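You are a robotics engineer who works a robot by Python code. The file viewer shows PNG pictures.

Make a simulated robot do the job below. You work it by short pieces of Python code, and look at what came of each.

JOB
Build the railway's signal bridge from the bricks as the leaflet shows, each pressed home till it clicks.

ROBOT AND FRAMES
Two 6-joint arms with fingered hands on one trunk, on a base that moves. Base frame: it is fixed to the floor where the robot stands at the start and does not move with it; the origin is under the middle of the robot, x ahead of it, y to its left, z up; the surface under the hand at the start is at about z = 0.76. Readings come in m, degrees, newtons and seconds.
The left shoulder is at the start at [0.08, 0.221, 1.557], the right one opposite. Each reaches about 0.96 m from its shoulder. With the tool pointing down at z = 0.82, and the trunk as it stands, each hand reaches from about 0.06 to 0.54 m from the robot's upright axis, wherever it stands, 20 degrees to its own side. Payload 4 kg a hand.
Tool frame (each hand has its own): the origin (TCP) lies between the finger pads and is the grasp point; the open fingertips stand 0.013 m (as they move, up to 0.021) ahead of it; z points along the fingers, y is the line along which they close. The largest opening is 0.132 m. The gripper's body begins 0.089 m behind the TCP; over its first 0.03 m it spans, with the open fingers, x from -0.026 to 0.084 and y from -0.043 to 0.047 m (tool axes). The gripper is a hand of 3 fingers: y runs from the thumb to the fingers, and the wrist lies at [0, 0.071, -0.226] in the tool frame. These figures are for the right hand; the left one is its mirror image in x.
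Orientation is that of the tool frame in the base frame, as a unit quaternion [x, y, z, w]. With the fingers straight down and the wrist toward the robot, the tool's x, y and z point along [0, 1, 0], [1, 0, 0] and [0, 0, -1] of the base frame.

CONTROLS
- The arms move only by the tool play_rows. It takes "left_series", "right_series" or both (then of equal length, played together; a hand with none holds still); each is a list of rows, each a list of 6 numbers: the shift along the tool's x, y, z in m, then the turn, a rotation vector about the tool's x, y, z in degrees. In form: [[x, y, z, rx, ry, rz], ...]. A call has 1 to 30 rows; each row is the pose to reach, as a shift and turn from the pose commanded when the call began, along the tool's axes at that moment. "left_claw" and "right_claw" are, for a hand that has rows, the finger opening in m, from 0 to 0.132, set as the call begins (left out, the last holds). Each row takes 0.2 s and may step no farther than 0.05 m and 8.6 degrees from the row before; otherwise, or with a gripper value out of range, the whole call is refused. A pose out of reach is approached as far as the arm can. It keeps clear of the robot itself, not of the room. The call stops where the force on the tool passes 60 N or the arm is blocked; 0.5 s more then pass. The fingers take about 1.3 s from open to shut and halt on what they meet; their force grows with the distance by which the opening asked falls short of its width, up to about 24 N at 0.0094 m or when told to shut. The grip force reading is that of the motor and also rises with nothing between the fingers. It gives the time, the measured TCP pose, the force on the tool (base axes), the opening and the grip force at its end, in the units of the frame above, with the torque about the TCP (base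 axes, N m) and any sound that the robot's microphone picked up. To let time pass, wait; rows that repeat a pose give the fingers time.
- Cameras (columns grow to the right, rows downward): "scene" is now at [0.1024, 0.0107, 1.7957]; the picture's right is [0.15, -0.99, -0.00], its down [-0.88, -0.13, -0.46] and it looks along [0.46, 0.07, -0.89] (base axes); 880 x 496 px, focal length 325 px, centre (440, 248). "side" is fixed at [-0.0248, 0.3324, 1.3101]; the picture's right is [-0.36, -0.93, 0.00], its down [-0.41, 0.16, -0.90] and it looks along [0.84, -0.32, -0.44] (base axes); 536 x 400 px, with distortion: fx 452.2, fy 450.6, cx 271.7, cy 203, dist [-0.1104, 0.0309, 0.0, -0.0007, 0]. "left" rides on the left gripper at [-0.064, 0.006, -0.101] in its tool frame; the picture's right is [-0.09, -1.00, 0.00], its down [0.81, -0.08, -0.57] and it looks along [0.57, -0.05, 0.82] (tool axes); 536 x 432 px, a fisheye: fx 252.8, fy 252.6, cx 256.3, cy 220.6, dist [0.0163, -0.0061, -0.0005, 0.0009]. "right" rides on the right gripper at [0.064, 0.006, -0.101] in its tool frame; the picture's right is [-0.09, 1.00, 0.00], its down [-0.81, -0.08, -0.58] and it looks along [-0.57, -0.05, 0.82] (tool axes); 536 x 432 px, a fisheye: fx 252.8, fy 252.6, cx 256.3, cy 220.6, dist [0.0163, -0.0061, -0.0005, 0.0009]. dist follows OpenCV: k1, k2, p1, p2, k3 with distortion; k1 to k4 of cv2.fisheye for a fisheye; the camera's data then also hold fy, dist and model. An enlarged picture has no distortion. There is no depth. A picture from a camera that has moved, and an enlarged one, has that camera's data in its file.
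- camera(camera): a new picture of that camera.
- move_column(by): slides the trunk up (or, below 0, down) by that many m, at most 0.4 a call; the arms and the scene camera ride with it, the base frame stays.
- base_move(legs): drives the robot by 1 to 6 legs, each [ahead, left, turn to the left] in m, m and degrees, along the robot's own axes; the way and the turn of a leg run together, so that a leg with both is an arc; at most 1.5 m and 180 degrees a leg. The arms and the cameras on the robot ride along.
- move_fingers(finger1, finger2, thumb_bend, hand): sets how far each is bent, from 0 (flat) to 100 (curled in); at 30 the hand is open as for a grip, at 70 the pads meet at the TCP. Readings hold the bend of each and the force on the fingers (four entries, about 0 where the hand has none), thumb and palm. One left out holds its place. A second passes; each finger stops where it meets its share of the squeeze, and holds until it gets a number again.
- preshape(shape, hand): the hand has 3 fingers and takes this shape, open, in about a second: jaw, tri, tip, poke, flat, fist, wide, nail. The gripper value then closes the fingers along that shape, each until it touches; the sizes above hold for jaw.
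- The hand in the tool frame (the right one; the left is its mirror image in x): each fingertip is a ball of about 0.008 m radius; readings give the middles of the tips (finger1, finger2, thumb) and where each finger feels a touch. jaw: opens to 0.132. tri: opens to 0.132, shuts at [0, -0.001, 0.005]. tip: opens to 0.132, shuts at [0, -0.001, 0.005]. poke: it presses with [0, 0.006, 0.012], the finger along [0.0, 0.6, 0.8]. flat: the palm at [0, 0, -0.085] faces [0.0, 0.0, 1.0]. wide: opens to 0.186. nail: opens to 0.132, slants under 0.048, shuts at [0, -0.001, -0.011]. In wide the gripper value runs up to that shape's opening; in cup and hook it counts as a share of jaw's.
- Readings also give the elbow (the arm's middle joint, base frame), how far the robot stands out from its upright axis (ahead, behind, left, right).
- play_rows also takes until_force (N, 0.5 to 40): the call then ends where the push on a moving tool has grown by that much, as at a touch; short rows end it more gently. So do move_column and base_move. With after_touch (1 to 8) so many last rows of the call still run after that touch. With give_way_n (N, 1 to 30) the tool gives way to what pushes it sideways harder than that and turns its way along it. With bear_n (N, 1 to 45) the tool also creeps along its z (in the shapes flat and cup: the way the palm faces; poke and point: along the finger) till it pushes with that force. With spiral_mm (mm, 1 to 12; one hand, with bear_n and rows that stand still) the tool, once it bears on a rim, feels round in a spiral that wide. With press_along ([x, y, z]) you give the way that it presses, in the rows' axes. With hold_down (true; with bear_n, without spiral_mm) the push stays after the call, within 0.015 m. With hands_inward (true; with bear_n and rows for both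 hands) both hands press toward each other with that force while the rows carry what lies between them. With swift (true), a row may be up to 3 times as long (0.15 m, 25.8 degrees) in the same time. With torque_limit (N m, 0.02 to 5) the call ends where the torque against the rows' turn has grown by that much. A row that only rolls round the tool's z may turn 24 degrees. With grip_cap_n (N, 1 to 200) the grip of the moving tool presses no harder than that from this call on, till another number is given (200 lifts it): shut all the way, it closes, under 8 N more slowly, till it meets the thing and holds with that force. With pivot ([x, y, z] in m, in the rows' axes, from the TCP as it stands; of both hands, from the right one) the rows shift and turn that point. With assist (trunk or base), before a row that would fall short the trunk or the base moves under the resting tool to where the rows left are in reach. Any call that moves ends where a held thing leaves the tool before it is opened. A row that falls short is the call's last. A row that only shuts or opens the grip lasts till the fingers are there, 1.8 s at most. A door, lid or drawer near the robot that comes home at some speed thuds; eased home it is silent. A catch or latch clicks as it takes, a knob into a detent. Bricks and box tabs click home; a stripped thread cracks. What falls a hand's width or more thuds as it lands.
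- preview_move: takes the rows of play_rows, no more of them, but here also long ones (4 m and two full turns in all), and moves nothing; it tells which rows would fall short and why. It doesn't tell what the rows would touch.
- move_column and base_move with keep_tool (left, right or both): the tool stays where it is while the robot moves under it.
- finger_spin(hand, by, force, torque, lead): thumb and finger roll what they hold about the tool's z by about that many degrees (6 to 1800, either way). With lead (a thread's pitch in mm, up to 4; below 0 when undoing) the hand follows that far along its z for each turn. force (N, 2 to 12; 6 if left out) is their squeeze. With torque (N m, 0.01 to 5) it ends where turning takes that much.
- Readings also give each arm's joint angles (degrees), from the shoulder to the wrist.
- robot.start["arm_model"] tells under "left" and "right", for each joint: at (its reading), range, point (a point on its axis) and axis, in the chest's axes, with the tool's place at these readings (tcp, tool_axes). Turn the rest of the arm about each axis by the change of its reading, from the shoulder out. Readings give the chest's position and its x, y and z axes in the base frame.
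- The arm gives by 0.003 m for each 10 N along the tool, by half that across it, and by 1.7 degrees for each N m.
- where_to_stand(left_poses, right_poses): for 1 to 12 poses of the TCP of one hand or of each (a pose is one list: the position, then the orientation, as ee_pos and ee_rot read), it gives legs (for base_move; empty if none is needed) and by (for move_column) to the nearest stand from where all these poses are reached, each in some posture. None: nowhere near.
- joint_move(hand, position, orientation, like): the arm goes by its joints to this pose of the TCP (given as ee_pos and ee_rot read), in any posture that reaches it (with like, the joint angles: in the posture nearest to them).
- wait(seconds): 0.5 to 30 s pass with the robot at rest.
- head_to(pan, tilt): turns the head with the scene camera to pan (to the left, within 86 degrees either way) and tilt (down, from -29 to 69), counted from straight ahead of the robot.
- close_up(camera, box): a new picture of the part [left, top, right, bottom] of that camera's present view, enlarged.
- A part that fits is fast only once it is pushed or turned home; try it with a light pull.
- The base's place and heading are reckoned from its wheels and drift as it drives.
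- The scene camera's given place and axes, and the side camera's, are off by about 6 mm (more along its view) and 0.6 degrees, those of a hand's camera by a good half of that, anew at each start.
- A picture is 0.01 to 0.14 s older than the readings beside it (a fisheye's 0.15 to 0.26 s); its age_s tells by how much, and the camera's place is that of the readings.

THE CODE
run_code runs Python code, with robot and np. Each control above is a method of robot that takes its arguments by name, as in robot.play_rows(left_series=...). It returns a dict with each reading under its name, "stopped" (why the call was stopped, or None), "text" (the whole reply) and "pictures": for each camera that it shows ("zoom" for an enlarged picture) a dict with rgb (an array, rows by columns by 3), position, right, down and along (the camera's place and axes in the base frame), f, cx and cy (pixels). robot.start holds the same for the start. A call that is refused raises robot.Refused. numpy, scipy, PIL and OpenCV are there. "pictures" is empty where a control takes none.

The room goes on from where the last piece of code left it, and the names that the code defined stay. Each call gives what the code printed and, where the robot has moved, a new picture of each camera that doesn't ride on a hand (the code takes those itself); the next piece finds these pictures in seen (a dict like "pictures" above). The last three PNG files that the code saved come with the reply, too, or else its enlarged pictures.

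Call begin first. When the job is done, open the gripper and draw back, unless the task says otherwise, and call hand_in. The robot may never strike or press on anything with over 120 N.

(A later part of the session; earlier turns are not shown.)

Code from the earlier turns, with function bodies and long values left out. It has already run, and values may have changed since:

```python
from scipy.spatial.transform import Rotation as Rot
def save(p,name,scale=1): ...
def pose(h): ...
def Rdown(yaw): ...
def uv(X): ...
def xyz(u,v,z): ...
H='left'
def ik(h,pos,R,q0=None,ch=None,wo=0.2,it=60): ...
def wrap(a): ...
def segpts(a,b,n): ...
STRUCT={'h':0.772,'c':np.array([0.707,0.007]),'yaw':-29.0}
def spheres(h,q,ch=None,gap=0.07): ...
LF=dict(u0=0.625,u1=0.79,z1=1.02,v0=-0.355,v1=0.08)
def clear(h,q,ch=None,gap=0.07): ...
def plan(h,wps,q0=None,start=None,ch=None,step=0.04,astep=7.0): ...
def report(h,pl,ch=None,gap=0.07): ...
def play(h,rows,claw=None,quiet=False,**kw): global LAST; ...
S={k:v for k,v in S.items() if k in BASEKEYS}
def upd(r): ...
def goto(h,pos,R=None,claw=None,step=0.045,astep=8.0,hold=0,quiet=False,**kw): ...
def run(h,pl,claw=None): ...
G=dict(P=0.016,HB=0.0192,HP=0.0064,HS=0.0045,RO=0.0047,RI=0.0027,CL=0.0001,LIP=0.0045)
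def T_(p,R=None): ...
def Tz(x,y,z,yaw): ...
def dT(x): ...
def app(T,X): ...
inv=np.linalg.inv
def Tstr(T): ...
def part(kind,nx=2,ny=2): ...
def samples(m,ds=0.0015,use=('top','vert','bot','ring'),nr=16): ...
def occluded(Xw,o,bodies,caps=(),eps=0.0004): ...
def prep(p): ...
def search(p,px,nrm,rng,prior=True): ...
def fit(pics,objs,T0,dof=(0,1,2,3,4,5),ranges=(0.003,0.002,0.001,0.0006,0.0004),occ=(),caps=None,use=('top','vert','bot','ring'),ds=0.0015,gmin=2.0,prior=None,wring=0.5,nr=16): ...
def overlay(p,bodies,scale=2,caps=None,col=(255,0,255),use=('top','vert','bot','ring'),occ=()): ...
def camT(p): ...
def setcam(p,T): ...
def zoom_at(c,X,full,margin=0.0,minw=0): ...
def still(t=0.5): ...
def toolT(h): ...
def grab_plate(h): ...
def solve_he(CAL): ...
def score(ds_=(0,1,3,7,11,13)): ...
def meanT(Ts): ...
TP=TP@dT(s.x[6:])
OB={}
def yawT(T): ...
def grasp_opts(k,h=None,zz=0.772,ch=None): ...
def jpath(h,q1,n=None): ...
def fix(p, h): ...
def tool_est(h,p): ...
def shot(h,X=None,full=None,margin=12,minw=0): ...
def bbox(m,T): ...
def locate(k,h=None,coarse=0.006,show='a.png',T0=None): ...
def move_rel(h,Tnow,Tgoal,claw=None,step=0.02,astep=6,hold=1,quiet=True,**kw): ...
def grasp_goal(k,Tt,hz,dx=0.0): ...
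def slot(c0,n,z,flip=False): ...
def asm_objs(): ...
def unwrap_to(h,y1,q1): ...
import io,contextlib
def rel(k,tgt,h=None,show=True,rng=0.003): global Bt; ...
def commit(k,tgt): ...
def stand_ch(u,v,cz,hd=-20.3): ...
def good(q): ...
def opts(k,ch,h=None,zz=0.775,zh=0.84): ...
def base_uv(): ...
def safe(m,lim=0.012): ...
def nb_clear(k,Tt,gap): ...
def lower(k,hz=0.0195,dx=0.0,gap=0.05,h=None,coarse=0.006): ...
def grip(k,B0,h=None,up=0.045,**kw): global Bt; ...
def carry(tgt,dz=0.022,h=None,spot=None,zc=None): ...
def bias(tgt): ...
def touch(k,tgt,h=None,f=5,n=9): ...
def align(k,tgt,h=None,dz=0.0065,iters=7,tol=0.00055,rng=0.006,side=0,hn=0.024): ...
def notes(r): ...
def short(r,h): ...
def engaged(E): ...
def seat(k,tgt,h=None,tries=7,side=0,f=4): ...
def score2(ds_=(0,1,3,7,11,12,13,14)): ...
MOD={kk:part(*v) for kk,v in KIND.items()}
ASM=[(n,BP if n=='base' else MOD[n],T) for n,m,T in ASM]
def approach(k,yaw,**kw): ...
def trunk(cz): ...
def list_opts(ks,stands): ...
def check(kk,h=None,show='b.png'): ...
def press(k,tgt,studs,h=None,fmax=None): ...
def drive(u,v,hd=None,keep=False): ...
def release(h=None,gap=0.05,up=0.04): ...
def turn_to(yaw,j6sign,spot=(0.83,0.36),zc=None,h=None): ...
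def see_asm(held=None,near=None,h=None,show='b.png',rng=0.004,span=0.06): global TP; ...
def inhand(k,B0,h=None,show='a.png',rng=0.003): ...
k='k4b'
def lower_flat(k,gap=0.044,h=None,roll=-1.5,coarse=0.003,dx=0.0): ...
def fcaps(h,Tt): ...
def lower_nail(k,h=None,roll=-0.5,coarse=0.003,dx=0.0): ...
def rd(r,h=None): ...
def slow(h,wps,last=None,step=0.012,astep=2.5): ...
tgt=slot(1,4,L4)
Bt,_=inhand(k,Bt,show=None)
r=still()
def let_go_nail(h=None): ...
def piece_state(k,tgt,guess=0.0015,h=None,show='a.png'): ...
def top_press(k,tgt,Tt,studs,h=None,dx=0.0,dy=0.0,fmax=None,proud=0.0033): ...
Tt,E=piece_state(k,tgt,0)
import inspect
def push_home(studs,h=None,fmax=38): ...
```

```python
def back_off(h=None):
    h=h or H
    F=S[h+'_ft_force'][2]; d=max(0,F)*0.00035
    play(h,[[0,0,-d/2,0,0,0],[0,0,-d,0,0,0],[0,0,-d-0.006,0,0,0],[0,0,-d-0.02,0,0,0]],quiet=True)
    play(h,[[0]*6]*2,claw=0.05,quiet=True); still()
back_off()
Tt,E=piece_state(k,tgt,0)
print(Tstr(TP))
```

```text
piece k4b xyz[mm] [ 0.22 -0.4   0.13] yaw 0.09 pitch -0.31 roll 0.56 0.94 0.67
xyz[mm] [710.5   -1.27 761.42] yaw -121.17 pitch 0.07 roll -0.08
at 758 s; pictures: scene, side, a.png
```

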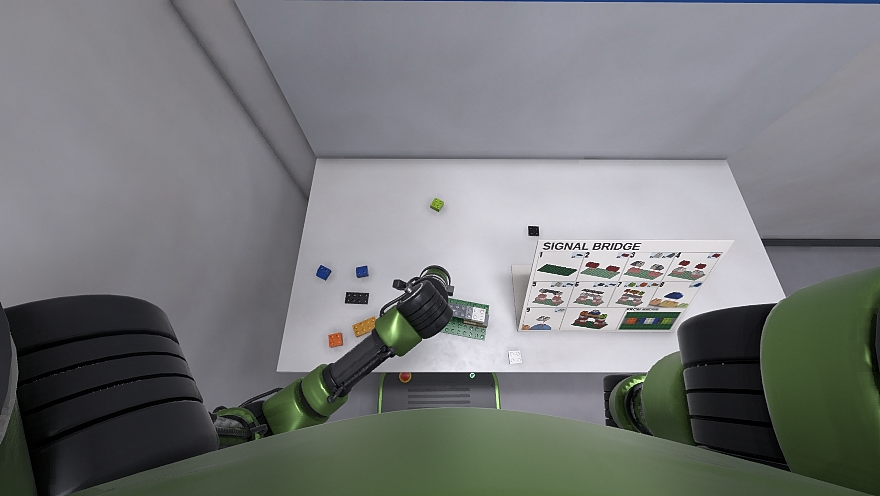

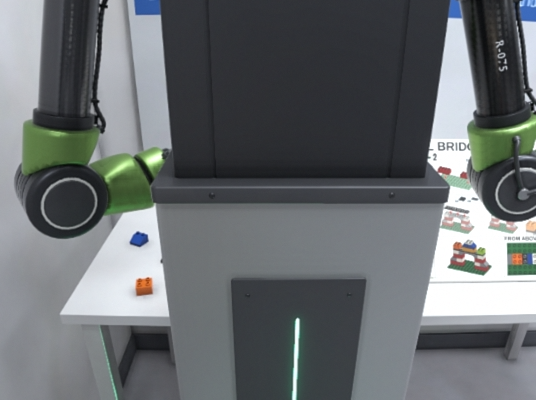

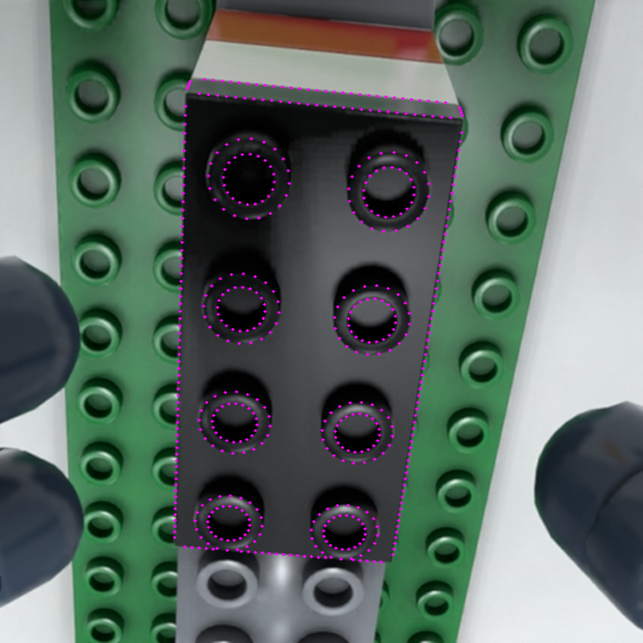

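```python
commit(k,tgt)
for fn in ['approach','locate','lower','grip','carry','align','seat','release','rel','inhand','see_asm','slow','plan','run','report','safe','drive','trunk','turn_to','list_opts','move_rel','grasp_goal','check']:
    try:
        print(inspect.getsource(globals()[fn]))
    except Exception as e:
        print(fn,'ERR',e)
```

```text
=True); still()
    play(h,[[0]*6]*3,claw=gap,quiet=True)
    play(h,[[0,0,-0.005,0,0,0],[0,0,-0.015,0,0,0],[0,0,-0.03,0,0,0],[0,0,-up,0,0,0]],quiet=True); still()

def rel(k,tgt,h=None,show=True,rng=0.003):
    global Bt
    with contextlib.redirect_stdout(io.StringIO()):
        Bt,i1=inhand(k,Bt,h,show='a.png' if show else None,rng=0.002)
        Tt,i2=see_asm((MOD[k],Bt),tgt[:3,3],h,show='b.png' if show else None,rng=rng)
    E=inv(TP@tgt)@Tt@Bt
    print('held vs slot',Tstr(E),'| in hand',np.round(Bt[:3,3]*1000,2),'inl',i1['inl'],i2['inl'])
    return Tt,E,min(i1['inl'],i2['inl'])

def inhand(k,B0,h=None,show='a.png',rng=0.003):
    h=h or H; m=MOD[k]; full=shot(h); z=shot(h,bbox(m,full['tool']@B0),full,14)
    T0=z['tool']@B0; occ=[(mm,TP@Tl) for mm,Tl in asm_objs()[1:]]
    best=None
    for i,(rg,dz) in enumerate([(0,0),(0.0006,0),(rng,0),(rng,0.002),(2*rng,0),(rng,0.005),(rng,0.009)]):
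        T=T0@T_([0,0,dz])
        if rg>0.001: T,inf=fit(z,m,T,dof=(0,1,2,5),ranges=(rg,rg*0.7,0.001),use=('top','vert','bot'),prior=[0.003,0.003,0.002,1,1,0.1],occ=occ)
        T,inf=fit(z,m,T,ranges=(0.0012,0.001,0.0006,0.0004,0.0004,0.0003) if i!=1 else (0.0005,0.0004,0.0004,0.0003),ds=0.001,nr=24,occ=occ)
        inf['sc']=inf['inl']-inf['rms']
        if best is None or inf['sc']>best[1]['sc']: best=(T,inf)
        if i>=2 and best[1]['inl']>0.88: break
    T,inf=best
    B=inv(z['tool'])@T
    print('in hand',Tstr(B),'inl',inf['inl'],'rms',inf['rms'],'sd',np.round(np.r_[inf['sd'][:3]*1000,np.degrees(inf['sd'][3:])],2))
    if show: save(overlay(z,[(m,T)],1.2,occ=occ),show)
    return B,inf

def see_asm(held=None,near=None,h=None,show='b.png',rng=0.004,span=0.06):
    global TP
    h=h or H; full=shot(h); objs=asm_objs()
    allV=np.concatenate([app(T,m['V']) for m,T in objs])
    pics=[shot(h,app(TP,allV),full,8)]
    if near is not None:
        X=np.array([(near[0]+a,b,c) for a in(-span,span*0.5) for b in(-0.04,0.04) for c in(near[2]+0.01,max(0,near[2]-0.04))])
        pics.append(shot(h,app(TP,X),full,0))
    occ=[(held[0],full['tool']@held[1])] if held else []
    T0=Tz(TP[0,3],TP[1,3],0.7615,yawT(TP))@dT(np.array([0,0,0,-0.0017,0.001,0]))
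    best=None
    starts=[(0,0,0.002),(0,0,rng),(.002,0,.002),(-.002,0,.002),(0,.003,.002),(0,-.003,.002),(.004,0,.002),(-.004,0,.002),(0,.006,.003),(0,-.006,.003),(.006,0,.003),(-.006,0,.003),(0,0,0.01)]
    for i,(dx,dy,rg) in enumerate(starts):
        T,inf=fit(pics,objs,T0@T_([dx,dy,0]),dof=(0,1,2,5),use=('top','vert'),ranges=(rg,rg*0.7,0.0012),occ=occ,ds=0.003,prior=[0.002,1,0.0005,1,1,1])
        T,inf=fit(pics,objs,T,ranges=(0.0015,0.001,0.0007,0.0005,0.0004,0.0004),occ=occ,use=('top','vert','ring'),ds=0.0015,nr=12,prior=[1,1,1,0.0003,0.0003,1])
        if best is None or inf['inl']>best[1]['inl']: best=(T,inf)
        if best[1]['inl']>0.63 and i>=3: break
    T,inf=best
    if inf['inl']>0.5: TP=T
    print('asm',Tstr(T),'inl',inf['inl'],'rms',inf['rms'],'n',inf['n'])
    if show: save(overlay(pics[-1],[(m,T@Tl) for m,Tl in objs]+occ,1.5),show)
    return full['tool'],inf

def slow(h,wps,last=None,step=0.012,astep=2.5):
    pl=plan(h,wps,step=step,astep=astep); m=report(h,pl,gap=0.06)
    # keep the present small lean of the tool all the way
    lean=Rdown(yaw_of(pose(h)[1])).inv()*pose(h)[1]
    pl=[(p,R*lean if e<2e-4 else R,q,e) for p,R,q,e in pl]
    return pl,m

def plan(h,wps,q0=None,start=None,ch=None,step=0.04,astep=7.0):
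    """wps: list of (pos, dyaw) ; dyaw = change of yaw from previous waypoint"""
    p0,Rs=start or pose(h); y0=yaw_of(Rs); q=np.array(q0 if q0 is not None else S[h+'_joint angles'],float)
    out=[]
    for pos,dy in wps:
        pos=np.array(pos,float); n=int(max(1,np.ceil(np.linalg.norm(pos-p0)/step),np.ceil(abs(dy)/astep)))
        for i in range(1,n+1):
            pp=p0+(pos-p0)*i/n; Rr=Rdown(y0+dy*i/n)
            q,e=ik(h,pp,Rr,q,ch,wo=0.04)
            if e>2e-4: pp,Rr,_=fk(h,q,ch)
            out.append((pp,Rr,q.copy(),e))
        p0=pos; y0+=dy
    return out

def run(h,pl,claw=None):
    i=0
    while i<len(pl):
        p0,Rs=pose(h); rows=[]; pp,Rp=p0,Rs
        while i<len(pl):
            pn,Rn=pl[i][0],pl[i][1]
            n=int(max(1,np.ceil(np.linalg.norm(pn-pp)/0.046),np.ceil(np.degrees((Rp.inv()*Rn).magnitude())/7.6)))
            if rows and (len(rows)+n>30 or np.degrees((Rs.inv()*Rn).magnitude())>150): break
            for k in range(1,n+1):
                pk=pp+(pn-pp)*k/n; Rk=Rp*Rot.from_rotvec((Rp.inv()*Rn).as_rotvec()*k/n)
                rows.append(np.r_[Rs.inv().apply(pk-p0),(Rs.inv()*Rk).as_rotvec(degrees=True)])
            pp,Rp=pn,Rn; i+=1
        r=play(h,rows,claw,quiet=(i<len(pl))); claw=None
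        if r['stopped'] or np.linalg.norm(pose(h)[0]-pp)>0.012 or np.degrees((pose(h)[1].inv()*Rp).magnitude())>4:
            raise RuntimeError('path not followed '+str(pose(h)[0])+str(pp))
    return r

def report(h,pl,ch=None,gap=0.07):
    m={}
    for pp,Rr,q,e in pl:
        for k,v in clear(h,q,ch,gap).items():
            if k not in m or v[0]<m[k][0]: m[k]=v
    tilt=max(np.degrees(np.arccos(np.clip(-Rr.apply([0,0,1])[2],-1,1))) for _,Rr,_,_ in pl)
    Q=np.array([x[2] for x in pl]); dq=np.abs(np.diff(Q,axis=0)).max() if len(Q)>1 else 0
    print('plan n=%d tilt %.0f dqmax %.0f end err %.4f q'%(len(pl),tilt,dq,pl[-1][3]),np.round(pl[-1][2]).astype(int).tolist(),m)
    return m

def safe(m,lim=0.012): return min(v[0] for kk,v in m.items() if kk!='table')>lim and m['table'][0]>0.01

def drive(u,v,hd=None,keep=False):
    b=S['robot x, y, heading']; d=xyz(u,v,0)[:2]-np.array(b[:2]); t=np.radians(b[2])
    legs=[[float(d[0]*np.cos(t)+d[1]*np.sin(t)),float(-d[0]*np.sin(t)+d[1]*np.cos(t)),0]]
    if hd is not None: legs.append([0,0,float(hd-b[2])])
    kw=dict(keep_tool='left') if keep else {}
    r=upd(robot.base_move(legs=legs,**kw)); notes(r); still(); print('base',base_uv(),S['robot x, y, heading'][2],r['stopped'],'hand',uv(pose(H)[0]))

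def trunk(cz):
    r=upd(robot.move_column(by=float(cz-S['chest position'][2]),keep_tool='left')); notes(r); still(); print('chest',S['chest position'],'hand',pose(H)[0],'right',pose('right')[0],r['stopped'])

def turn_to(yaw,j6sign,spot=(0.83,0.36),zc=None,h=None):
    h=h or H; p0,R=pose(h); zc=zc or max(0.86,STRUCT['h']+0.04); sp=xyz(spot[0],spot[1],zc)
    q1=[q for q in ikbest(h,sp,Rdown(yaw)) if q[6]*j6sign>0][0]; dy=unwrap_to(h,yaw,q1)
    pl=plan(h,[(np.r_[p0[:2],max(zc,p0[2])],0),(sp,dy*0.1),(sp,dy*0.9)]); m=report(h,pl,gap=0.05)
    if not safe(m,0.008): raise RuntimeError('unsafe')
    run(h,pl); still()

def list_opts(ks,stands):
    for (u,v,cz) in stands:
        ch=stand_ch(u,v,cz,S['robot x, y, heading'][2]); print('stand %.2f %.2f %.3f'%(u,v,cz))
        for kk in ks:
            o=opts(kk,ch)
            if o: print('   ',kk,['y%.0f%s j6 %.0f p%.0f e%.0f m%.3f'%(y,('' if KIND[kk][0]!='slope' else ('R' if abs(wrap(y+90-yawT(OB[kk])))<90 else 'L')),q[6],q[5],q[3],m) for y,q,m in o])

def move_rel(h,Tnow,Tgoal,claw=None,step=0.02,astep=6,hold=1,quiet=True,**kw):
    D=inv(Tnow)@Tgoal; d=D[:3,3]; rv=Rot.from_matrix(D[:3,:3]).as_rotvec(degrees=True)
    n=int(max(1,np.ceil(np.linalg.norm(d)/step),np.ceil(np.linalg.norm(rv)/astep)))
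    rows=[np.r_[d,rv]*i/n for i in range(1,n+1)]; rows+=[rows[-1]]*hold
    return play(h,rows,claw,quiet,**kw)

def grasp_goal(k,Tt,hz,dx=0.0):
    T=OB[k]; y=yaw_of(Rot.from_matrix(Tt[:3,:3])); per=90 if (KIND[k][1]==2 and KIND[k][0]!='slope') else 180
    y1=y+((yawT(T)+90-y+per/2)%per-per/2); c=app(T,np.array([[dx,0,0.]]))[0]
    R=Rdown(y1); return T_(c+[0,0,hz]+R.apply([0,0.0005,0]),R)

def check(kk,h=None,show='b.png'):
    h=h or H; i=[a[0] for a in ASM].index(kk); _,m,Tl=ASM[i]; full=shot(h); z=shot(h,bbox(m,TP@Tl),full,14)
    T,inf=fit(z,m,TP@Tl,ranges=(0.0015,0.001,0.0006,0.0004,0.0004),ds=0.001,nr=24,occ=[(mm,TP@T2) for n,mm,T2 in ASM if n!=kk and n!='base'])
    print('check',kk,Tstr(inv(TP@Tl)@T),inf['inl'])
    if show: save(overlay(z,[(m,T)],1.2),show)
at 758 s; pictures: none, as the robot has not moved
```

```python
print(base_uv(),S['chest position'],S['left_joint angles'],STRUCT)
for kk in OB: print(kk,np.round(uv(OB[kk][:3,3]),3),round(yawT(OB[kk]),1))
list_opts(['k2','wp','k4a'],[(0.376,0.284,1.43),(0.44,0.20,1.35),(0.44,0.10,1.35),(0.44,0.28,1.35),(0.44,0.0,1.35),(0.44,0.12,1.40)])
```

```text
[0.3761 0.2836] [0.4549, 0.126, 1.4328] [-53.6, -21.0, 0.0, 123.6, -27.0, -72.7, -136.7] {'h': np.float64(0.8549), 'c': array([ 0.7105, -0.0013]), 'yaw': np.float64(-31.169981361466824)}
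orange [0.589 0.569 0.76 ] -97.2
yellow [0.625 0.492 0.76 ] -86.6
k4a [0.71  0.525 0.76 ] -112.0
bsa [0.782 0.632 0.76 ] 133.9
bsb [0.789 0.519 0.76 ] -7.3
lime [1.019 0.306 0.76 ] -49.6
wp [0.559 0.088 0.76 ] -106.3
k2 [0.935 0.003 0.76 ] -24.3
stand 0.38 0.28 1.430
    wp ['y-16 j6 72 p-98 e72 m0.023']
stand 0.44 0.20 1.350
    k2 ['y66 j6 119 p-68 e62 m0.030']
stand 0.44 0.10 1.350
    k4a ['y158 j6 120 p-78 e120 m0.230']
stand 0.44 0.28 1.350
    k2 ['y66 j6 118 p-57 e40 m0.042']
stand 0.44 0.00 1.350
    k4a ['y158 j6 114 p-85 e108 m0.177']
stand 0.44 0.12 1.400
    k2 ['y66 j6 110 p-69 e65 m0.016']
at 758 s; pictures: none, as the robot has not moved
```

```python
print(LF, uv(pose('right')[0]), uv(np.array(S['right_elbow'])), [k_ for k_ in S.keys()])
print(clear('right',S['right_joint angles']))
list_opts(['k2'],[(0.44,0.24,1.35),(0.44,0.28,1.38),(0.44,0.28,1.32),(0.42,0.28,1.32),(0.44,0.32,1.32),(0.44,0.28,1.30),(0.44,0.24,1.38)])
```

```text
{'u0': 0.625, 'u1': 0.79, 'z1': 1.02, 'v0': -0.355, 'v1': 0.08} [ 0.4767 -0.4406  1.0244] [ 0.4541 -0.0395  1.0678] ['stopped', 'time_s', 'left_ee_pos', 'left_ee_rot', 'left_ft_force', 'left_wrist_torque', 'left_finger_gap', 'left_gripper_force', 'left_shape', 'left_bend', 'left_finger forces', 'left_fingertips', 'left_joint angles', 'left_elbow', 'right_ee_pos', 'right_ee_rot', 'right_ft_force', 'right_wrist_torque', 'right_finger_gap', 'right_gripper_force', 'right_shape', 'right_bend', 'right_finger forces', 'right_fingertips', 'right_joint angles', 'right_elbow', 'trunk travel left (down, up)', 'robot x, y, heading', 'stands out', 'chest position', 'chest axes', 'head pan, tilt']
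{'leaf': (0.236, 'finger'), 'wall': (0.714, 'upper'), 'back': (0.655, 'upper'), 'struct': (0.271, 'upper'), 'table': (0.235, 'upper')}
stand 0.44 0.24 1.350
    k2 ['y66 j6 119 p-63 e53 m0.036']
stand 0.44 0.28 1.380
    k2 ['y66 j6 111 p-50 e26 m0.045']
stand 0.44 0.28 1.320
    k2 ['y66 j6 123 p-62 e48 m0.041']
stand 0.42 0.28 1.320
    k2 ['y66 j6 119 p-60 e41 m0.039']
stand 0.44 0.32 1.320
    k2 ['y66 j6 120 p-54 e31 m0.047']
stand 0.44 0.28 1.300
    k2 ['y66 j6 125 p-66 e53 m0.042']
stand 0.44 0.24 1.380
    k2 ['y66 j6 115 p-58 e44 m0.036']
at 758 s; pictures: none, as the robot has not moved
```

```python
p0,R=pose(H)
pl=plan(H,[(np.r_[p0[:2],0.915],0)]); report(H,pl,gap=0.05); run(H,pl); still()
turn_to(66,+1,spot=(0.86,0.34),zc=0.91)
print(S['left_joint angles'])
```

```text
plan n=1 tilt 0 dqmax 0 end err 0.0000 q [-52, -20, 0, 128, -25, -78, -140] {'leaf': (0.19, 'wrist'), 'wall': (0.201, 'upper'), 'back': (0.462, 'finger'), 'struct': (0.047, 'finger'), 'table': (0.14, 'finger')}
left t=758.7 pos [0.736  0.0408 0.9128] yaw 148.82 F [0.5, 0.3, -0.3] gap 0.0498 grip 0.1 stopped: None
plan n=42 tilt 37 dqmax 10 end err 0.0000 q [-14, 8, 0, 100, 40, -98, 109] {'leaf': (0.17, 'fore'), 'wall': (0.199, 'upper'), 'back': (0.236, 'cam'), 'struct': (0.043, 'finger'), 'table': (0.114, 'finger')}
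left t=772.0 pos [0.922  0.0092 0.9108] yaw 65.76 F [-0.1, 0.3, 0.3] gap 0.0498 grip 0.1 stopped: None
[-14.6, 6.7, 0.0, 102.0, 39.6, -97.8, 109.3]
at 772 s; pictures: scene, side
```

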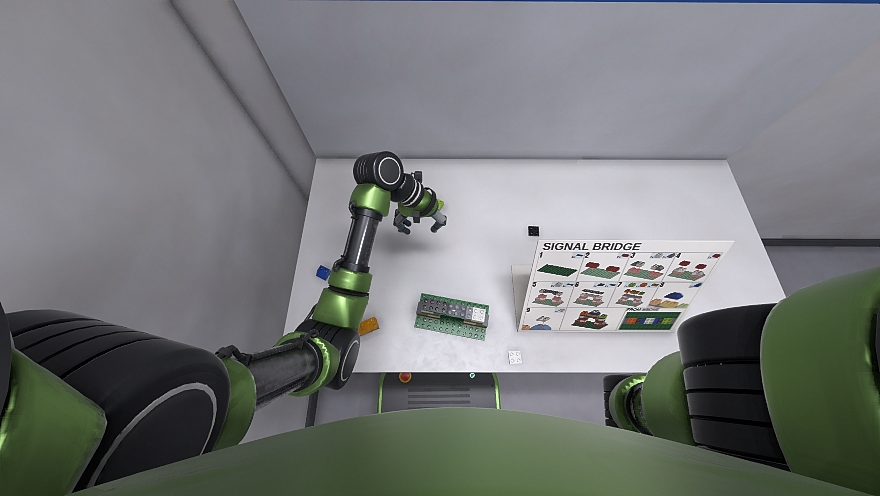

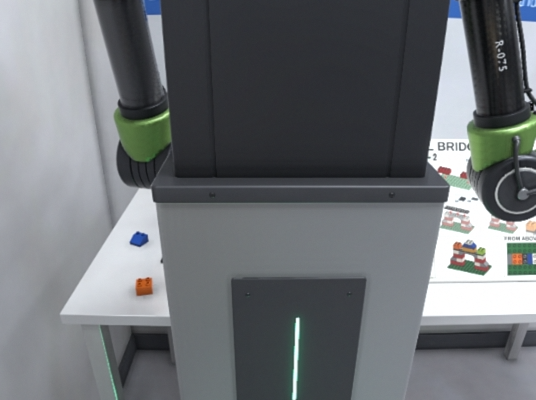

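```python
pl=plan(H,[(xyz(0.95,0.22,0.87),0)]); m=report(H,pl,gap=0.05); run(H,pl); still()
drive(0.44,0.28,keep=True)
trunk(1.35)
print(S['left_joint angles'],clear('right',S['right_joint angles']),clear(H,S['left_joint angles']))
```

```text
plan n=4 tilt 0 dqmax 11 end err 0.0000 q [-24, 27, 0, 66, 38, -80, 107] {'leaf': (0.16, 'wrist'), 'wall': (0.271, 'upper'), 'back': (0.146, 'cam'), 'struct': (0.168, 'finger'), 'table': (0.095, 'finger')}
left t=773.8 pos [ 0.9666 -0.1362  0.8718] yaw 65.76 F [0.3, 0.2, 0.3] gap 0.0498 grip 0.0 stopped: None
base [0.4462 0.2795] -19.6 None hand [0.954  0.2211 0.8713]
chest [0.5168, 0.0992, 1.3494] hand [ 0.9698 -0.1352  0.8711] right [ 0.3474 -0.6099  0.9421] None
[-27.1, 18.4, 0.0, 93.5, 36.5, -93.5, 120.9] {'leaf': (0.138, 'upper'), 'wall': (0.717, 'upper'), 'back': (0.588, 'upper'), 'struct': (0.192, 'upper'), 'table': (0.151, 'upper')} {'leaf': (0.159, 'wrist'), 'wall': (0.275, 'upper'), 'back': (0.145, 'cam'), 'struct': (0.098, 'upper'), 'table': (0.098, 'finger')}
at 779 s; pictures: scene, side
```

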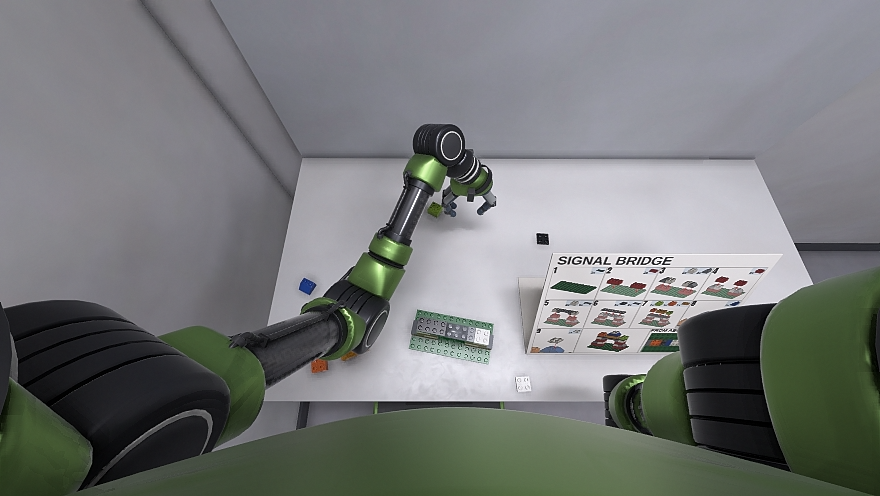

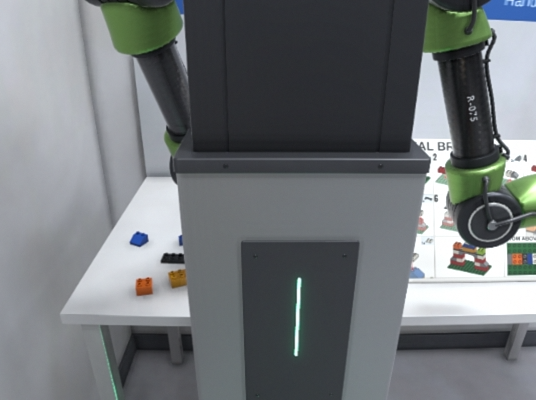

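```python
k='k2'
upd(robot.preshape(shape='nail',hand=H)); play(H,[[0]*6]*3,claw=0.042); still()
pl=approach(k,66,zh=0.815,zc=0.87)
n=len(pl); print(n,[np.round(uv(x[0]),3).tolist() for x in pl])
i=[j for j,x in enumerate(pl) if uv(x[0])[1]<0.08][0]
run(H,pl[:i+1]); still(); print(clear(H,S['left_joint angles'],None,0.042))
save(shot(H)['rgb'],'a.png')
```

```text
left t=783.0 pos [ 0.9689 -0.136   0.871 ] yaw 65.76 F [0.4, -0.1, 0.0] gap 0.0416 grip 0.1 stopped: None
plan n=9 tilt 0 dqmax 7 end err 0.0000 q [-47, 37, 0, 53, 32, -65, 125] {'leaf': (0.047, 'fore'), 'wall': (0.275, 'upper'), 'back': (0.142, 'cam'), 'struct': (0.097, 'upper'), 'table': (0.04, 'finger')}
dyaw -0 safe True
9 [[0.953, 0.22, 0.871], [0.95, 0.184, 0.871], [0.947, 0.148, 0.871], [0.944, 0.112, 0.87], [0.941, 0.076, 0.87], [0.938, 0.04, 0.87], [0.935, 0.003, 0.87], [0.935, 0.003, 0.842], [0.935, 0.003, 0.815]]
left t=785.1 pos [ 0.9067 -0.2665  0.872 ] yaw 65.76 F [0.0, 0.3, 0.2] gap 0.0416 grip 0.0 stopped: None
{'leaf': (0.093, 'wrist'), 'wall': (0.277, 'upper'), 'back': (0.159, 'cam'), 'struct': (0.111, 'upper'), 'table': (0.099, 'finger')}
at 786 s; pictures: scene, side, a.png
```

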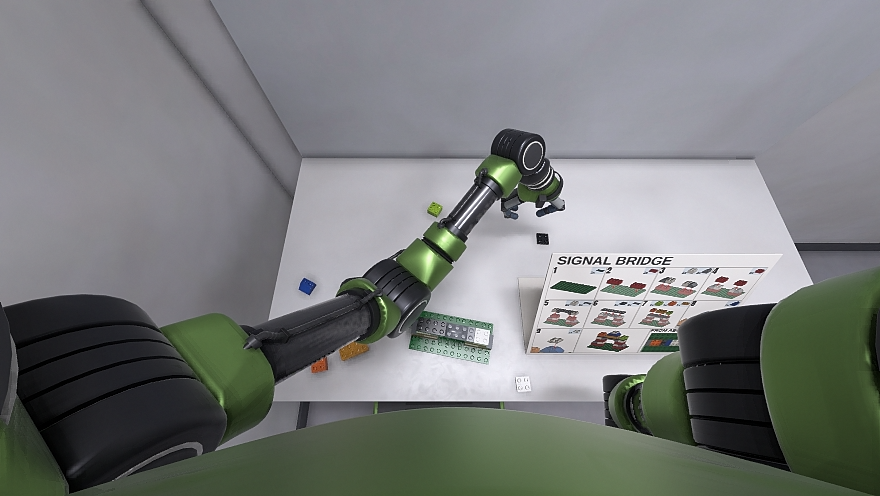

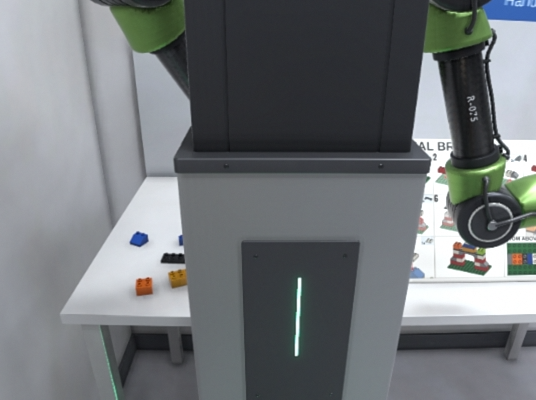

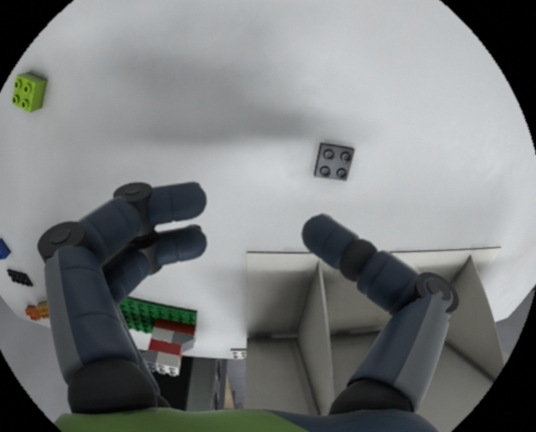

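```python
run(H,pl[i+1:]); still(); print(clear(H,S['left_joint angles'],None,0.042))
T,z,inf=locate(k,coarse=0.008)
print(uv(T[:3,3]))
```

```text
left t=787.0 pos [ 0.873  -0.3349  0.8112] yaw 65.76 F [0.4, 0.0, 0.1] gap 0.0416 grip 0.1 stopped: None
{'leaf': (0.041, 'fore'), 'wall': (0.277, 'upper'), 'back': (0.165, 'cam'), 'struct': (0.144, 'upper'), 'table': (0.039, 'finger')}
locate k2 xyz[mm] [ 868.02 -328.48  761.27] yaw 155.88 pitch 0.00 roll 0.00 inl 0.96 rms 0.084 | in tool xyz[mm] [ 6.47  3.84 49.67] yaw 0.01 pitch -0.12 roll -179.95
[0.9281 0.0044 0.7613]
at 788 s; pictures: scene, side, a.png
```

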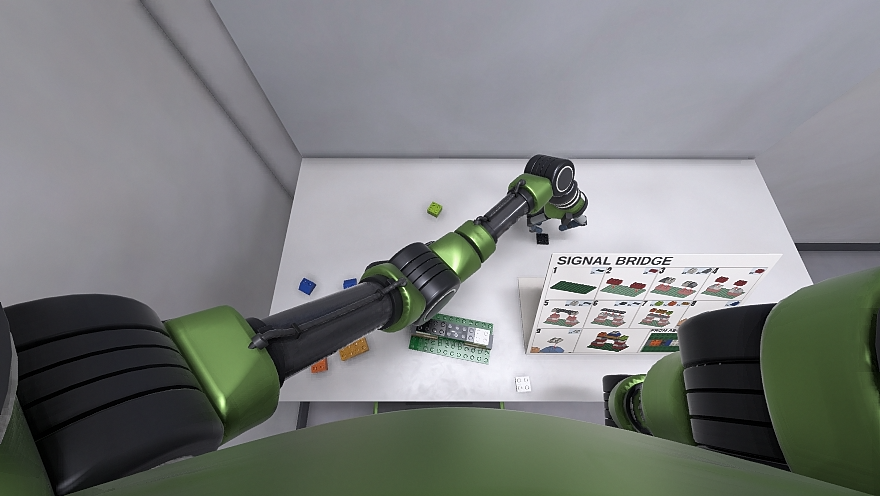

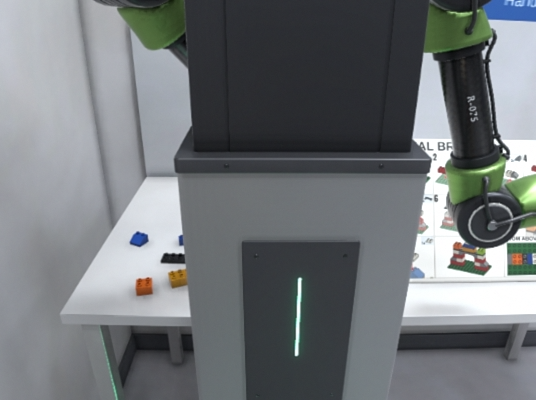

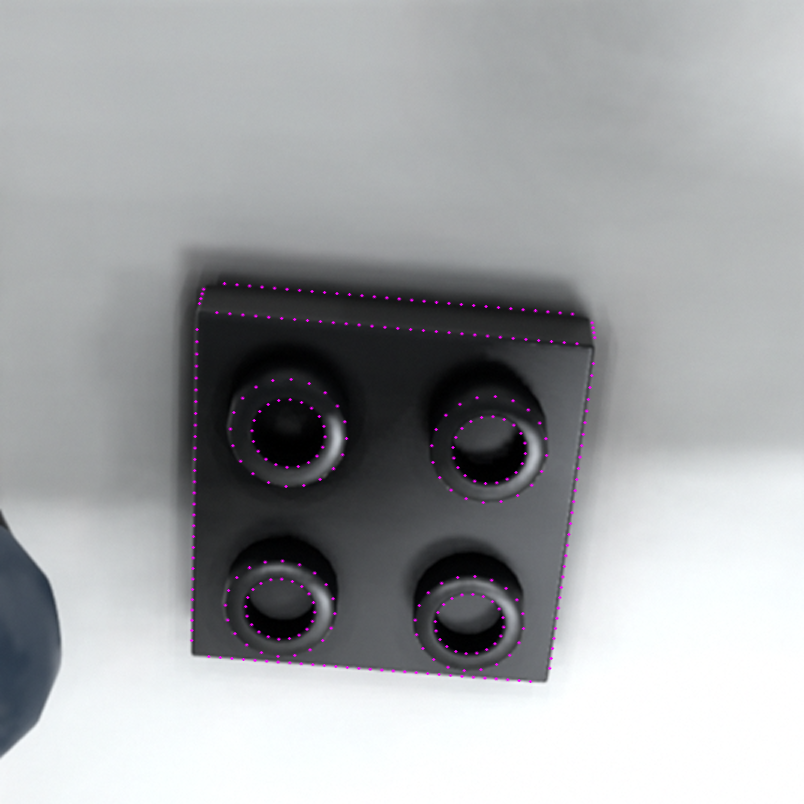

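```python
g=grasp_goal(k,z['tool'],0.003); q,e=ik(H,g[:3,3],Rot.from_matrix(g[:3,:3]),np.array(S['left_joint angles'],float)); cl=clear(H,q,None,0.042); print(np.round(q),e,cl)
assert cl['leaf'][0]>0.02
B0=lower_nail(k,roll=1.0)
print(Tstr(B0))
```

```text
[-47.  38.   0.  44.  35. -57. 120.] 2.3346413867869735e-07 {'leaf': (0.038, 'fore'), 'wall': (0.277, 'upper'), 'back': (0.168, 'cam'), 'struct': (0.148, 'upper'), 'table': (-0.011, 'finger')}
locate k2 xyz[mm] [ 867.99 -328.44  761.19] yaw 155.91 pitch 0.00 roll 0.00 inl 0.97 rms 0.08 | in tool xyz[mm] [ 6.51  3.86 49.75] yaw -0.02 pitch -0.12 roll -179.95
locate k2 xyz[mm] [ 867.55 -328.16  761.76] yaw 155.64 pitch 0.00 roll 0.00 inl 0.94 rms 0.105 | in tool xyz[mm] [ 1.48 -0.37 14.5 ] yaw 0.19 pitch -0.19 roll 178.95
locate k2 xyz[mm] [ 868.21 -327.62  760.2 ] yaw 155.84 pitch 0.00 roll 0.00 inl 0.94 rms 0.099 | in tool xyz[mm] [ 0.15 -1.35  3.29] yaw -0.49 pitch 0.28 roll 179.15
left t=792.2 pos [ 0.8682 -0.3269  0.7583] yaw 65.29 F [-0.5, 0.4, 4.1] gap 0.0414 grip 0.0 stopped: None
[-0.7, 0.5, 3.7] [0.5, 1.8, 0.0, 0.0, 1.4, 0.0] [[-0.0116, 0.0294, -0.011], [0.0119, 0.0288, -0.011], [0.0, -0.0301, -0.0116]] [[-0.008, 0.0241, -0.0015], [0.014, 0.0257, -0.0022], [0.003, -0.0302, -0.0008]]
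locate k2 xyz[mm] [ 867.1  -328.82  761.34] yaw 155.78 pitch 0.00 roll 0.00 inl 0.95 rms 0.095 | in tool xyz[mm] [-0.11 -1.29 -2.9 ] yaw -0.50 pitch 0.35 roll 178.99
xyz[mm] [-0.11 -1.29 -2.9 ] yaw -0.50 pitch 0.35 roll 178.99
at 793 s; pictures: scene, side, a.png, b.png
```

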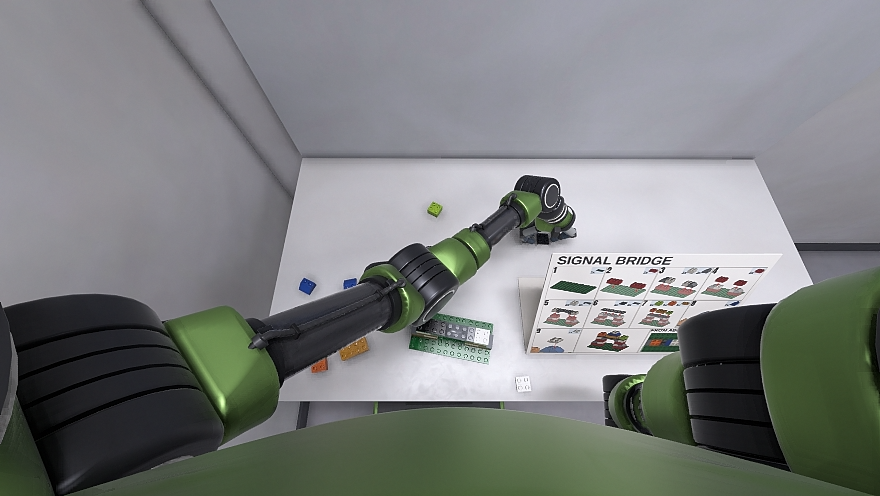

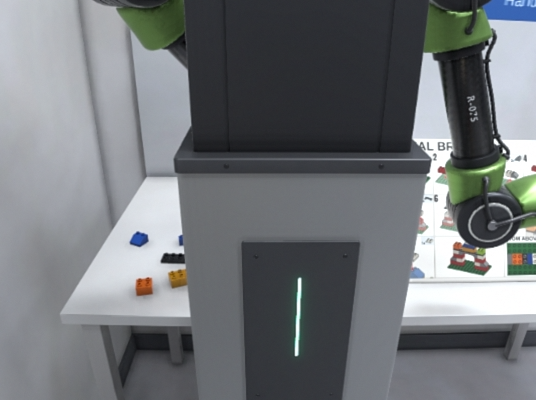

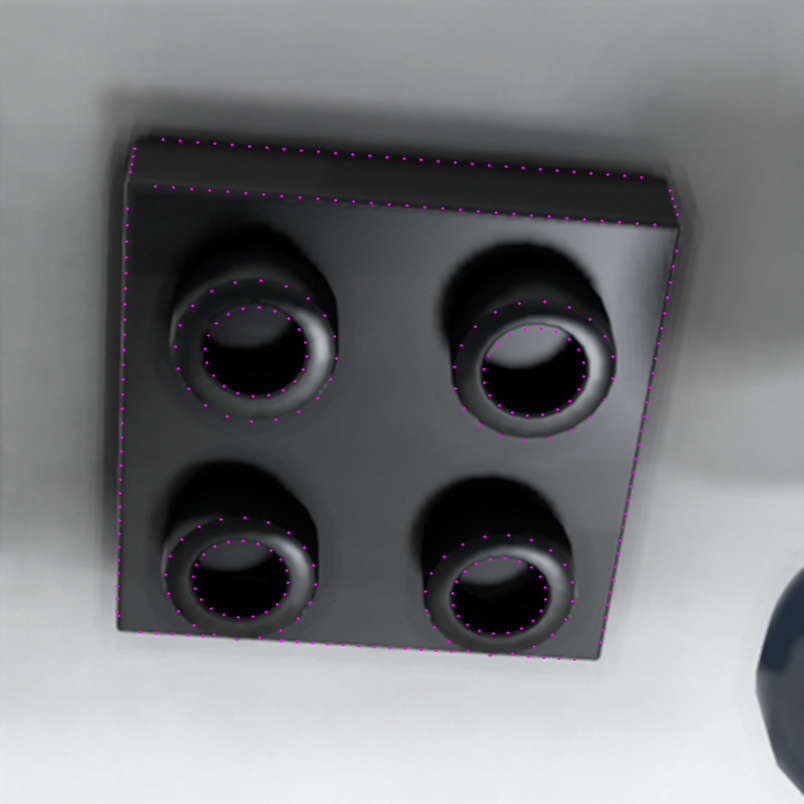

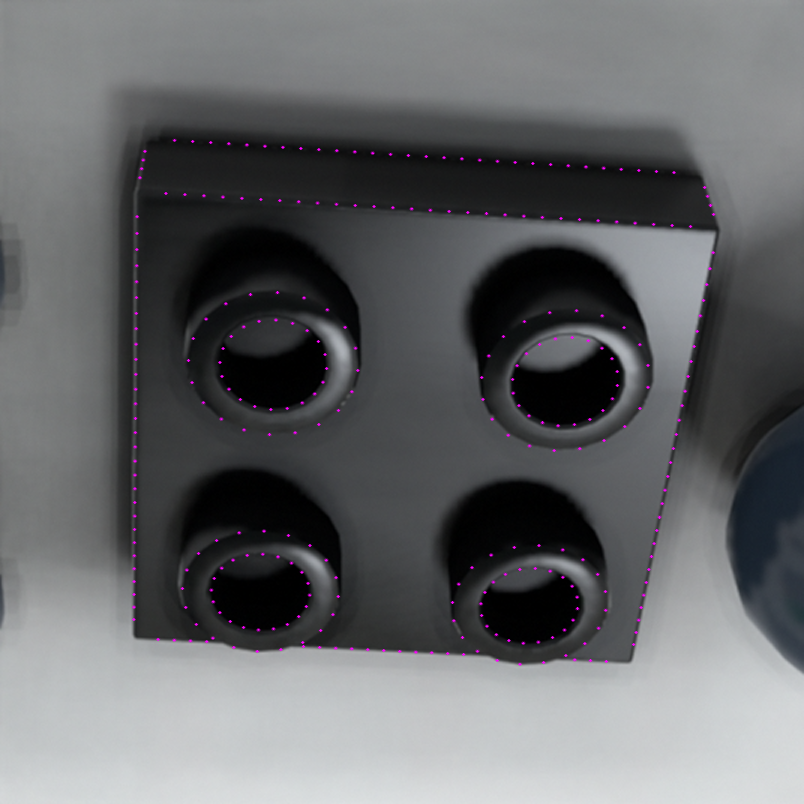

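```python
def nail_pick(k,h=None):
    global Bt
    h=h or H
    play(h,[[0]*6]*3,claw=0.038,quiet=True)
    r=play(h,[[0]*6]*10,bear_n=6,quiet=True); r=still(); rd(r)
    T,z,inf=locate(k,h,coarse=0.0019,show=None); B0=inv(z['tool'])@T
    r=play(h,[[0]*6]*8,claw=0.0,bear_n=6,grip_cap_n=5); r=still(); rd(r)
    with contextlib.redirect_stdout(io.StringIO()): B1,inf=inhand(k,B0,h,show=None)
    print('shut',Tstr(B1),inf['inl'])
    play(h,[[0,0,-0.004,0,0,0],[0,0,-0.008,0,0,0]]); r=still(); rd(r)
    B2,inf=inhand(k,B1@T_([0,0,-0.002]),h,show='a.png')
    play(h,[[0,0,-0.004,0,0,0]]); r=still(); rd(r)
    Bt,inf=inhand(k,B2,h,show='c.png')
nail_pick(k)
```

```text
left t=793.9 pos [ 0.8684 -0.3266  0.7578] yaw 65.29 F [0.2, 1.7, 3.7] gap 0.0371 grip 0.1 stopped: stopped in row 3 (left hand): the held thing left the tool; the commanded pose is now the measured one
  F [1.8, 1.0, 6.7] ff [0.0, 0.1, 0.0, 0.1, 6.4, 0.1] tips [[-0.012, 0.0269, -0.011], [0.0115, 0.0269, -0.0104], [-0.0006, -0.0277, -0.0118]] touch [None, None, [0.0026, -0.0288, -0.0013]]
locate k2 xyz[mm] [ 866.02 -328.16  760.95] yaw 154.67 pitch 0.00 roll 0.00 inl 0.45 rms 0.122 | in tool xyz[mm] [ 0.92 -2.31 -2.33] yaw 0.71 pitch 0.46 roll 178.70
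left t=799.1 pos [ 0.8692 -0.3268  0.7581] yaw 65.29 F [-0.6, -0.9, 4.5] gap 0.0271 grip 4.8 stopped: None
  F [-1.0, -0.4, 5.2] ff [1.9, 2.0, 0.1, 0.0, 6.2, 0.0] tips [[-0.012, 0.0212, -0.0112], [0.0117, 0.0197, -0.0118], [-0.0006, -0.0221, -0.013]] touch [[-0.0131, 0.0141, -0.009], [0.0109, 0.0138, -0.0083], [0.001, -0.0184, -0.0072]]
shut xyz[mm] [-0.33 -0.73 -3.99] yaw -0.25 pitch 0.25 roll 178.79 0.9
left t=800.6 pos [ 0.8689 -0.3258  0.762 ] yaw 65.40 F [0.2, -0.1, -0.3] gap 0.0232 grip 4.6 stopped: None
  F [0.1, 0.0, 0.1] ff [1.7, 1.8, 0.1, 0.0, 3.3, 0.0] tips [[-0.0118, 0.0185, -0.0113], [0.0121, 0.0178, -0.0112], [-0.0005, -0.0201, -0.0125]] touch [[-0.0122, 0.0133, -0.0039], [0.0103, 0.0126, -0.0038], [0.0009, -0.0177, -0.0027]]
in hand xyz[mm] [-0.13 -2.05  0.7 ] yaw 0.07 pitch 0.22 roll -179.99 inl 0.91 rms 0.086 sd [0.2  0.14 0.27 0.72 0.36 0.4 ]
left t=801.6 pos [ 0.8688 -0.3262  0.7668] yaw 65.29 F [-1.1, 0.7, -0.8] gap 0.0225 grip 4.8 stopped: None
  F [-0.7, -0.4, 0.1] ff [1.7, 1.5, 0.0, 0.1, 3.2, 0.1] tips [[-0.0118, 0.0185, -0.0113], [0.0121, 0.0178, -0.0112], [-0.0005, -0.0201, -0.0125]] touch [[-0.0117, 0.013, -0.0046], [0.011, 0.0132, -0.0035], [0.0007, -0.0186, -0.0026]]
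in hand xyz[mm] [ 0.5  -1.98  1.61] yaw 0.42 pitch 0.07 roll 179.98 inl 0.93 rms 0.095 sd [0.2  0.13 0.27 0.73 0.36 0.4 ]
at 802 s; pictures: scene, side, a.png, c.png
```

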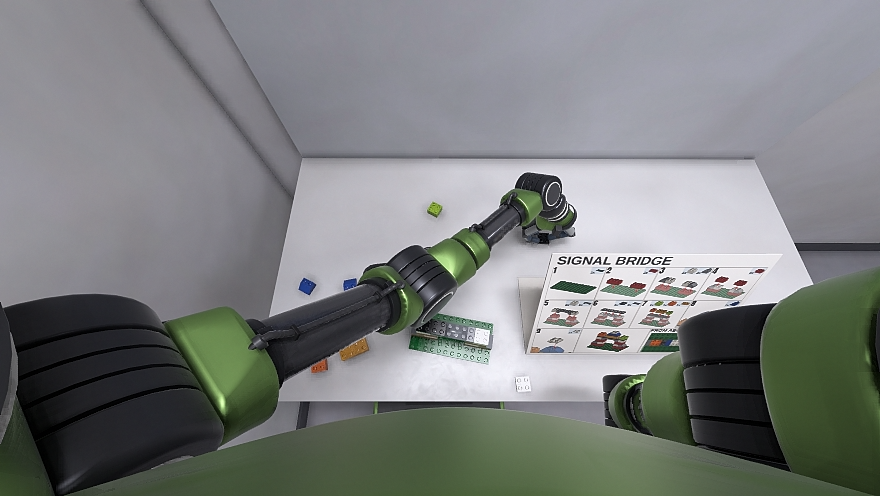

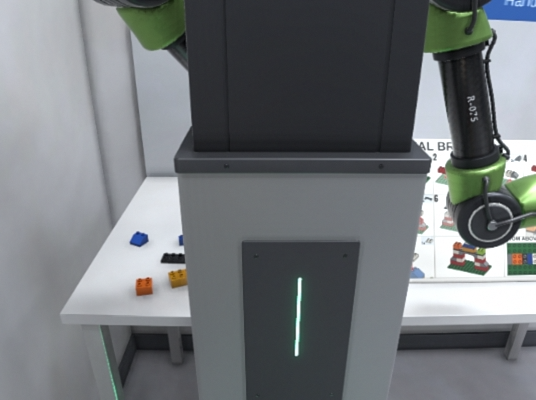

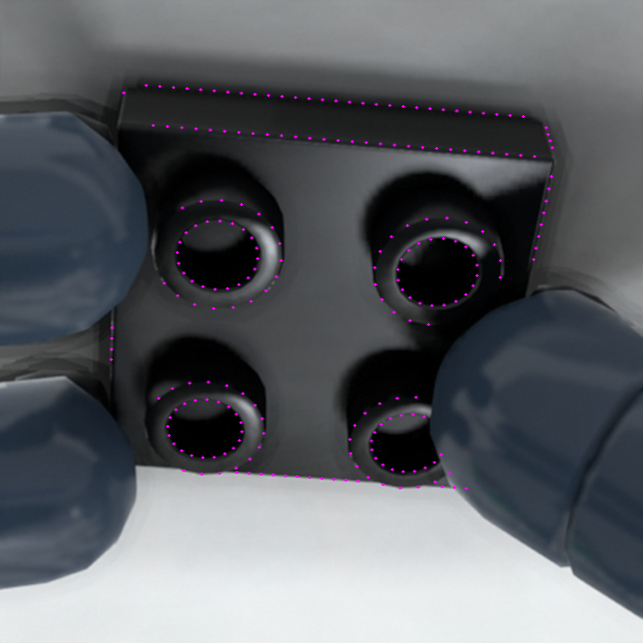

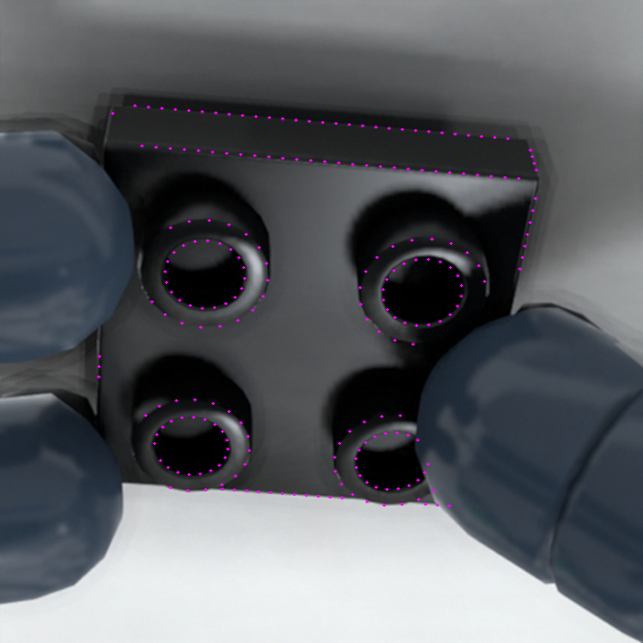

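```python
play(H,[[0,0,-0.004,0,0,0],[0,0,-0.008,0,0,0],[0,0,-0.012,0,0,0]]); r=still(); rd(r)
Bt,inf=inhand(k,Bt,show='a.png')
assert Bt[2,3]<0.003 and inf['inl']>0.7
pl,m=slow(H,[(xyz(0.93,0.10,0.785),0),(xyz(0.90,0.25,0.79),0)])
assert m['leaf'][0]>0.02 and m['struct'][0]>0.02
run(H,pl); r=still(); rd(r)
Bt,inf=inhand(k,Bt,show='c.png')
```

```text
left t=803.1 pos [ 0.8686 -0.3255  0.779 ] yaw 65.40 F [-0.3, 0.0, 1.0] gap 0.0225 grip 5.4 stopped: None
  F [1.0, 0.1, -0.1] ff [1.5, 2.3, 0.0, 0.1, 3.9, 0.1] tips [[-0.0118, 0.0185, -0.0113], [0.0121, 0.0178, -0.0112], [-0.0005, -0.0201, -0.0125]] touch [[-0.0123, 0.0125, -0.0041], [0.0097, 0.0123, -0.0039], [0.0012, -0.0183, -0.0037]]
in hand xyz[mm] [ 0.61 -2.08  1.49] yaw 0.53 pitch 0.68 roll 178.65 inl 0.94 rms 0.1 sd [0.19 0.13 0.27 0.73 0.36 0.4 ]
plan n=21 tilt 0 dqmax 3 end err 0.0000 q [-26, 7, 0, 95, 37, -86, 114] {'leaf': (0.049, 'fore'), 'wall': (0.276, 'upper'), 'back': (0.166, 'cam'), 'struct': (0.09, 'upper'), 'table': (0.005, 'finger')}
left t=808.3 pos [ 0.9313 -0.0892  0.7887] yaw 65.40 F [0.0, -0.9, 0.2] gap 0.0223 grip 5.1 stopped: None
  F [-1.3, -0.1, -0.1] ff [1.4, 2.4, 0.1, 0.0, 3.9, 0.0] tips [[-0.0118, 0.0185, -0.0113], [0.0121, 0.0178, -0.0112], [-0.0005, -0.0201, -0.0125]] touch [[-0.0117, 0.012, -0.0039], [0.0096, 0.0133, -0.0042], [0.001, -0.0184, -0.0031]]
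in hand xyz[mm] [ 0.58 -2.04  1.49] yaw 0.36 pitch 1.40 roll 178.14 inl 0.95 rms 0.089 sd [0.19 0.13 0.28 0.71 0.36 0.38]
at 809 s; pictures: scene, side, a.png, c.png
```

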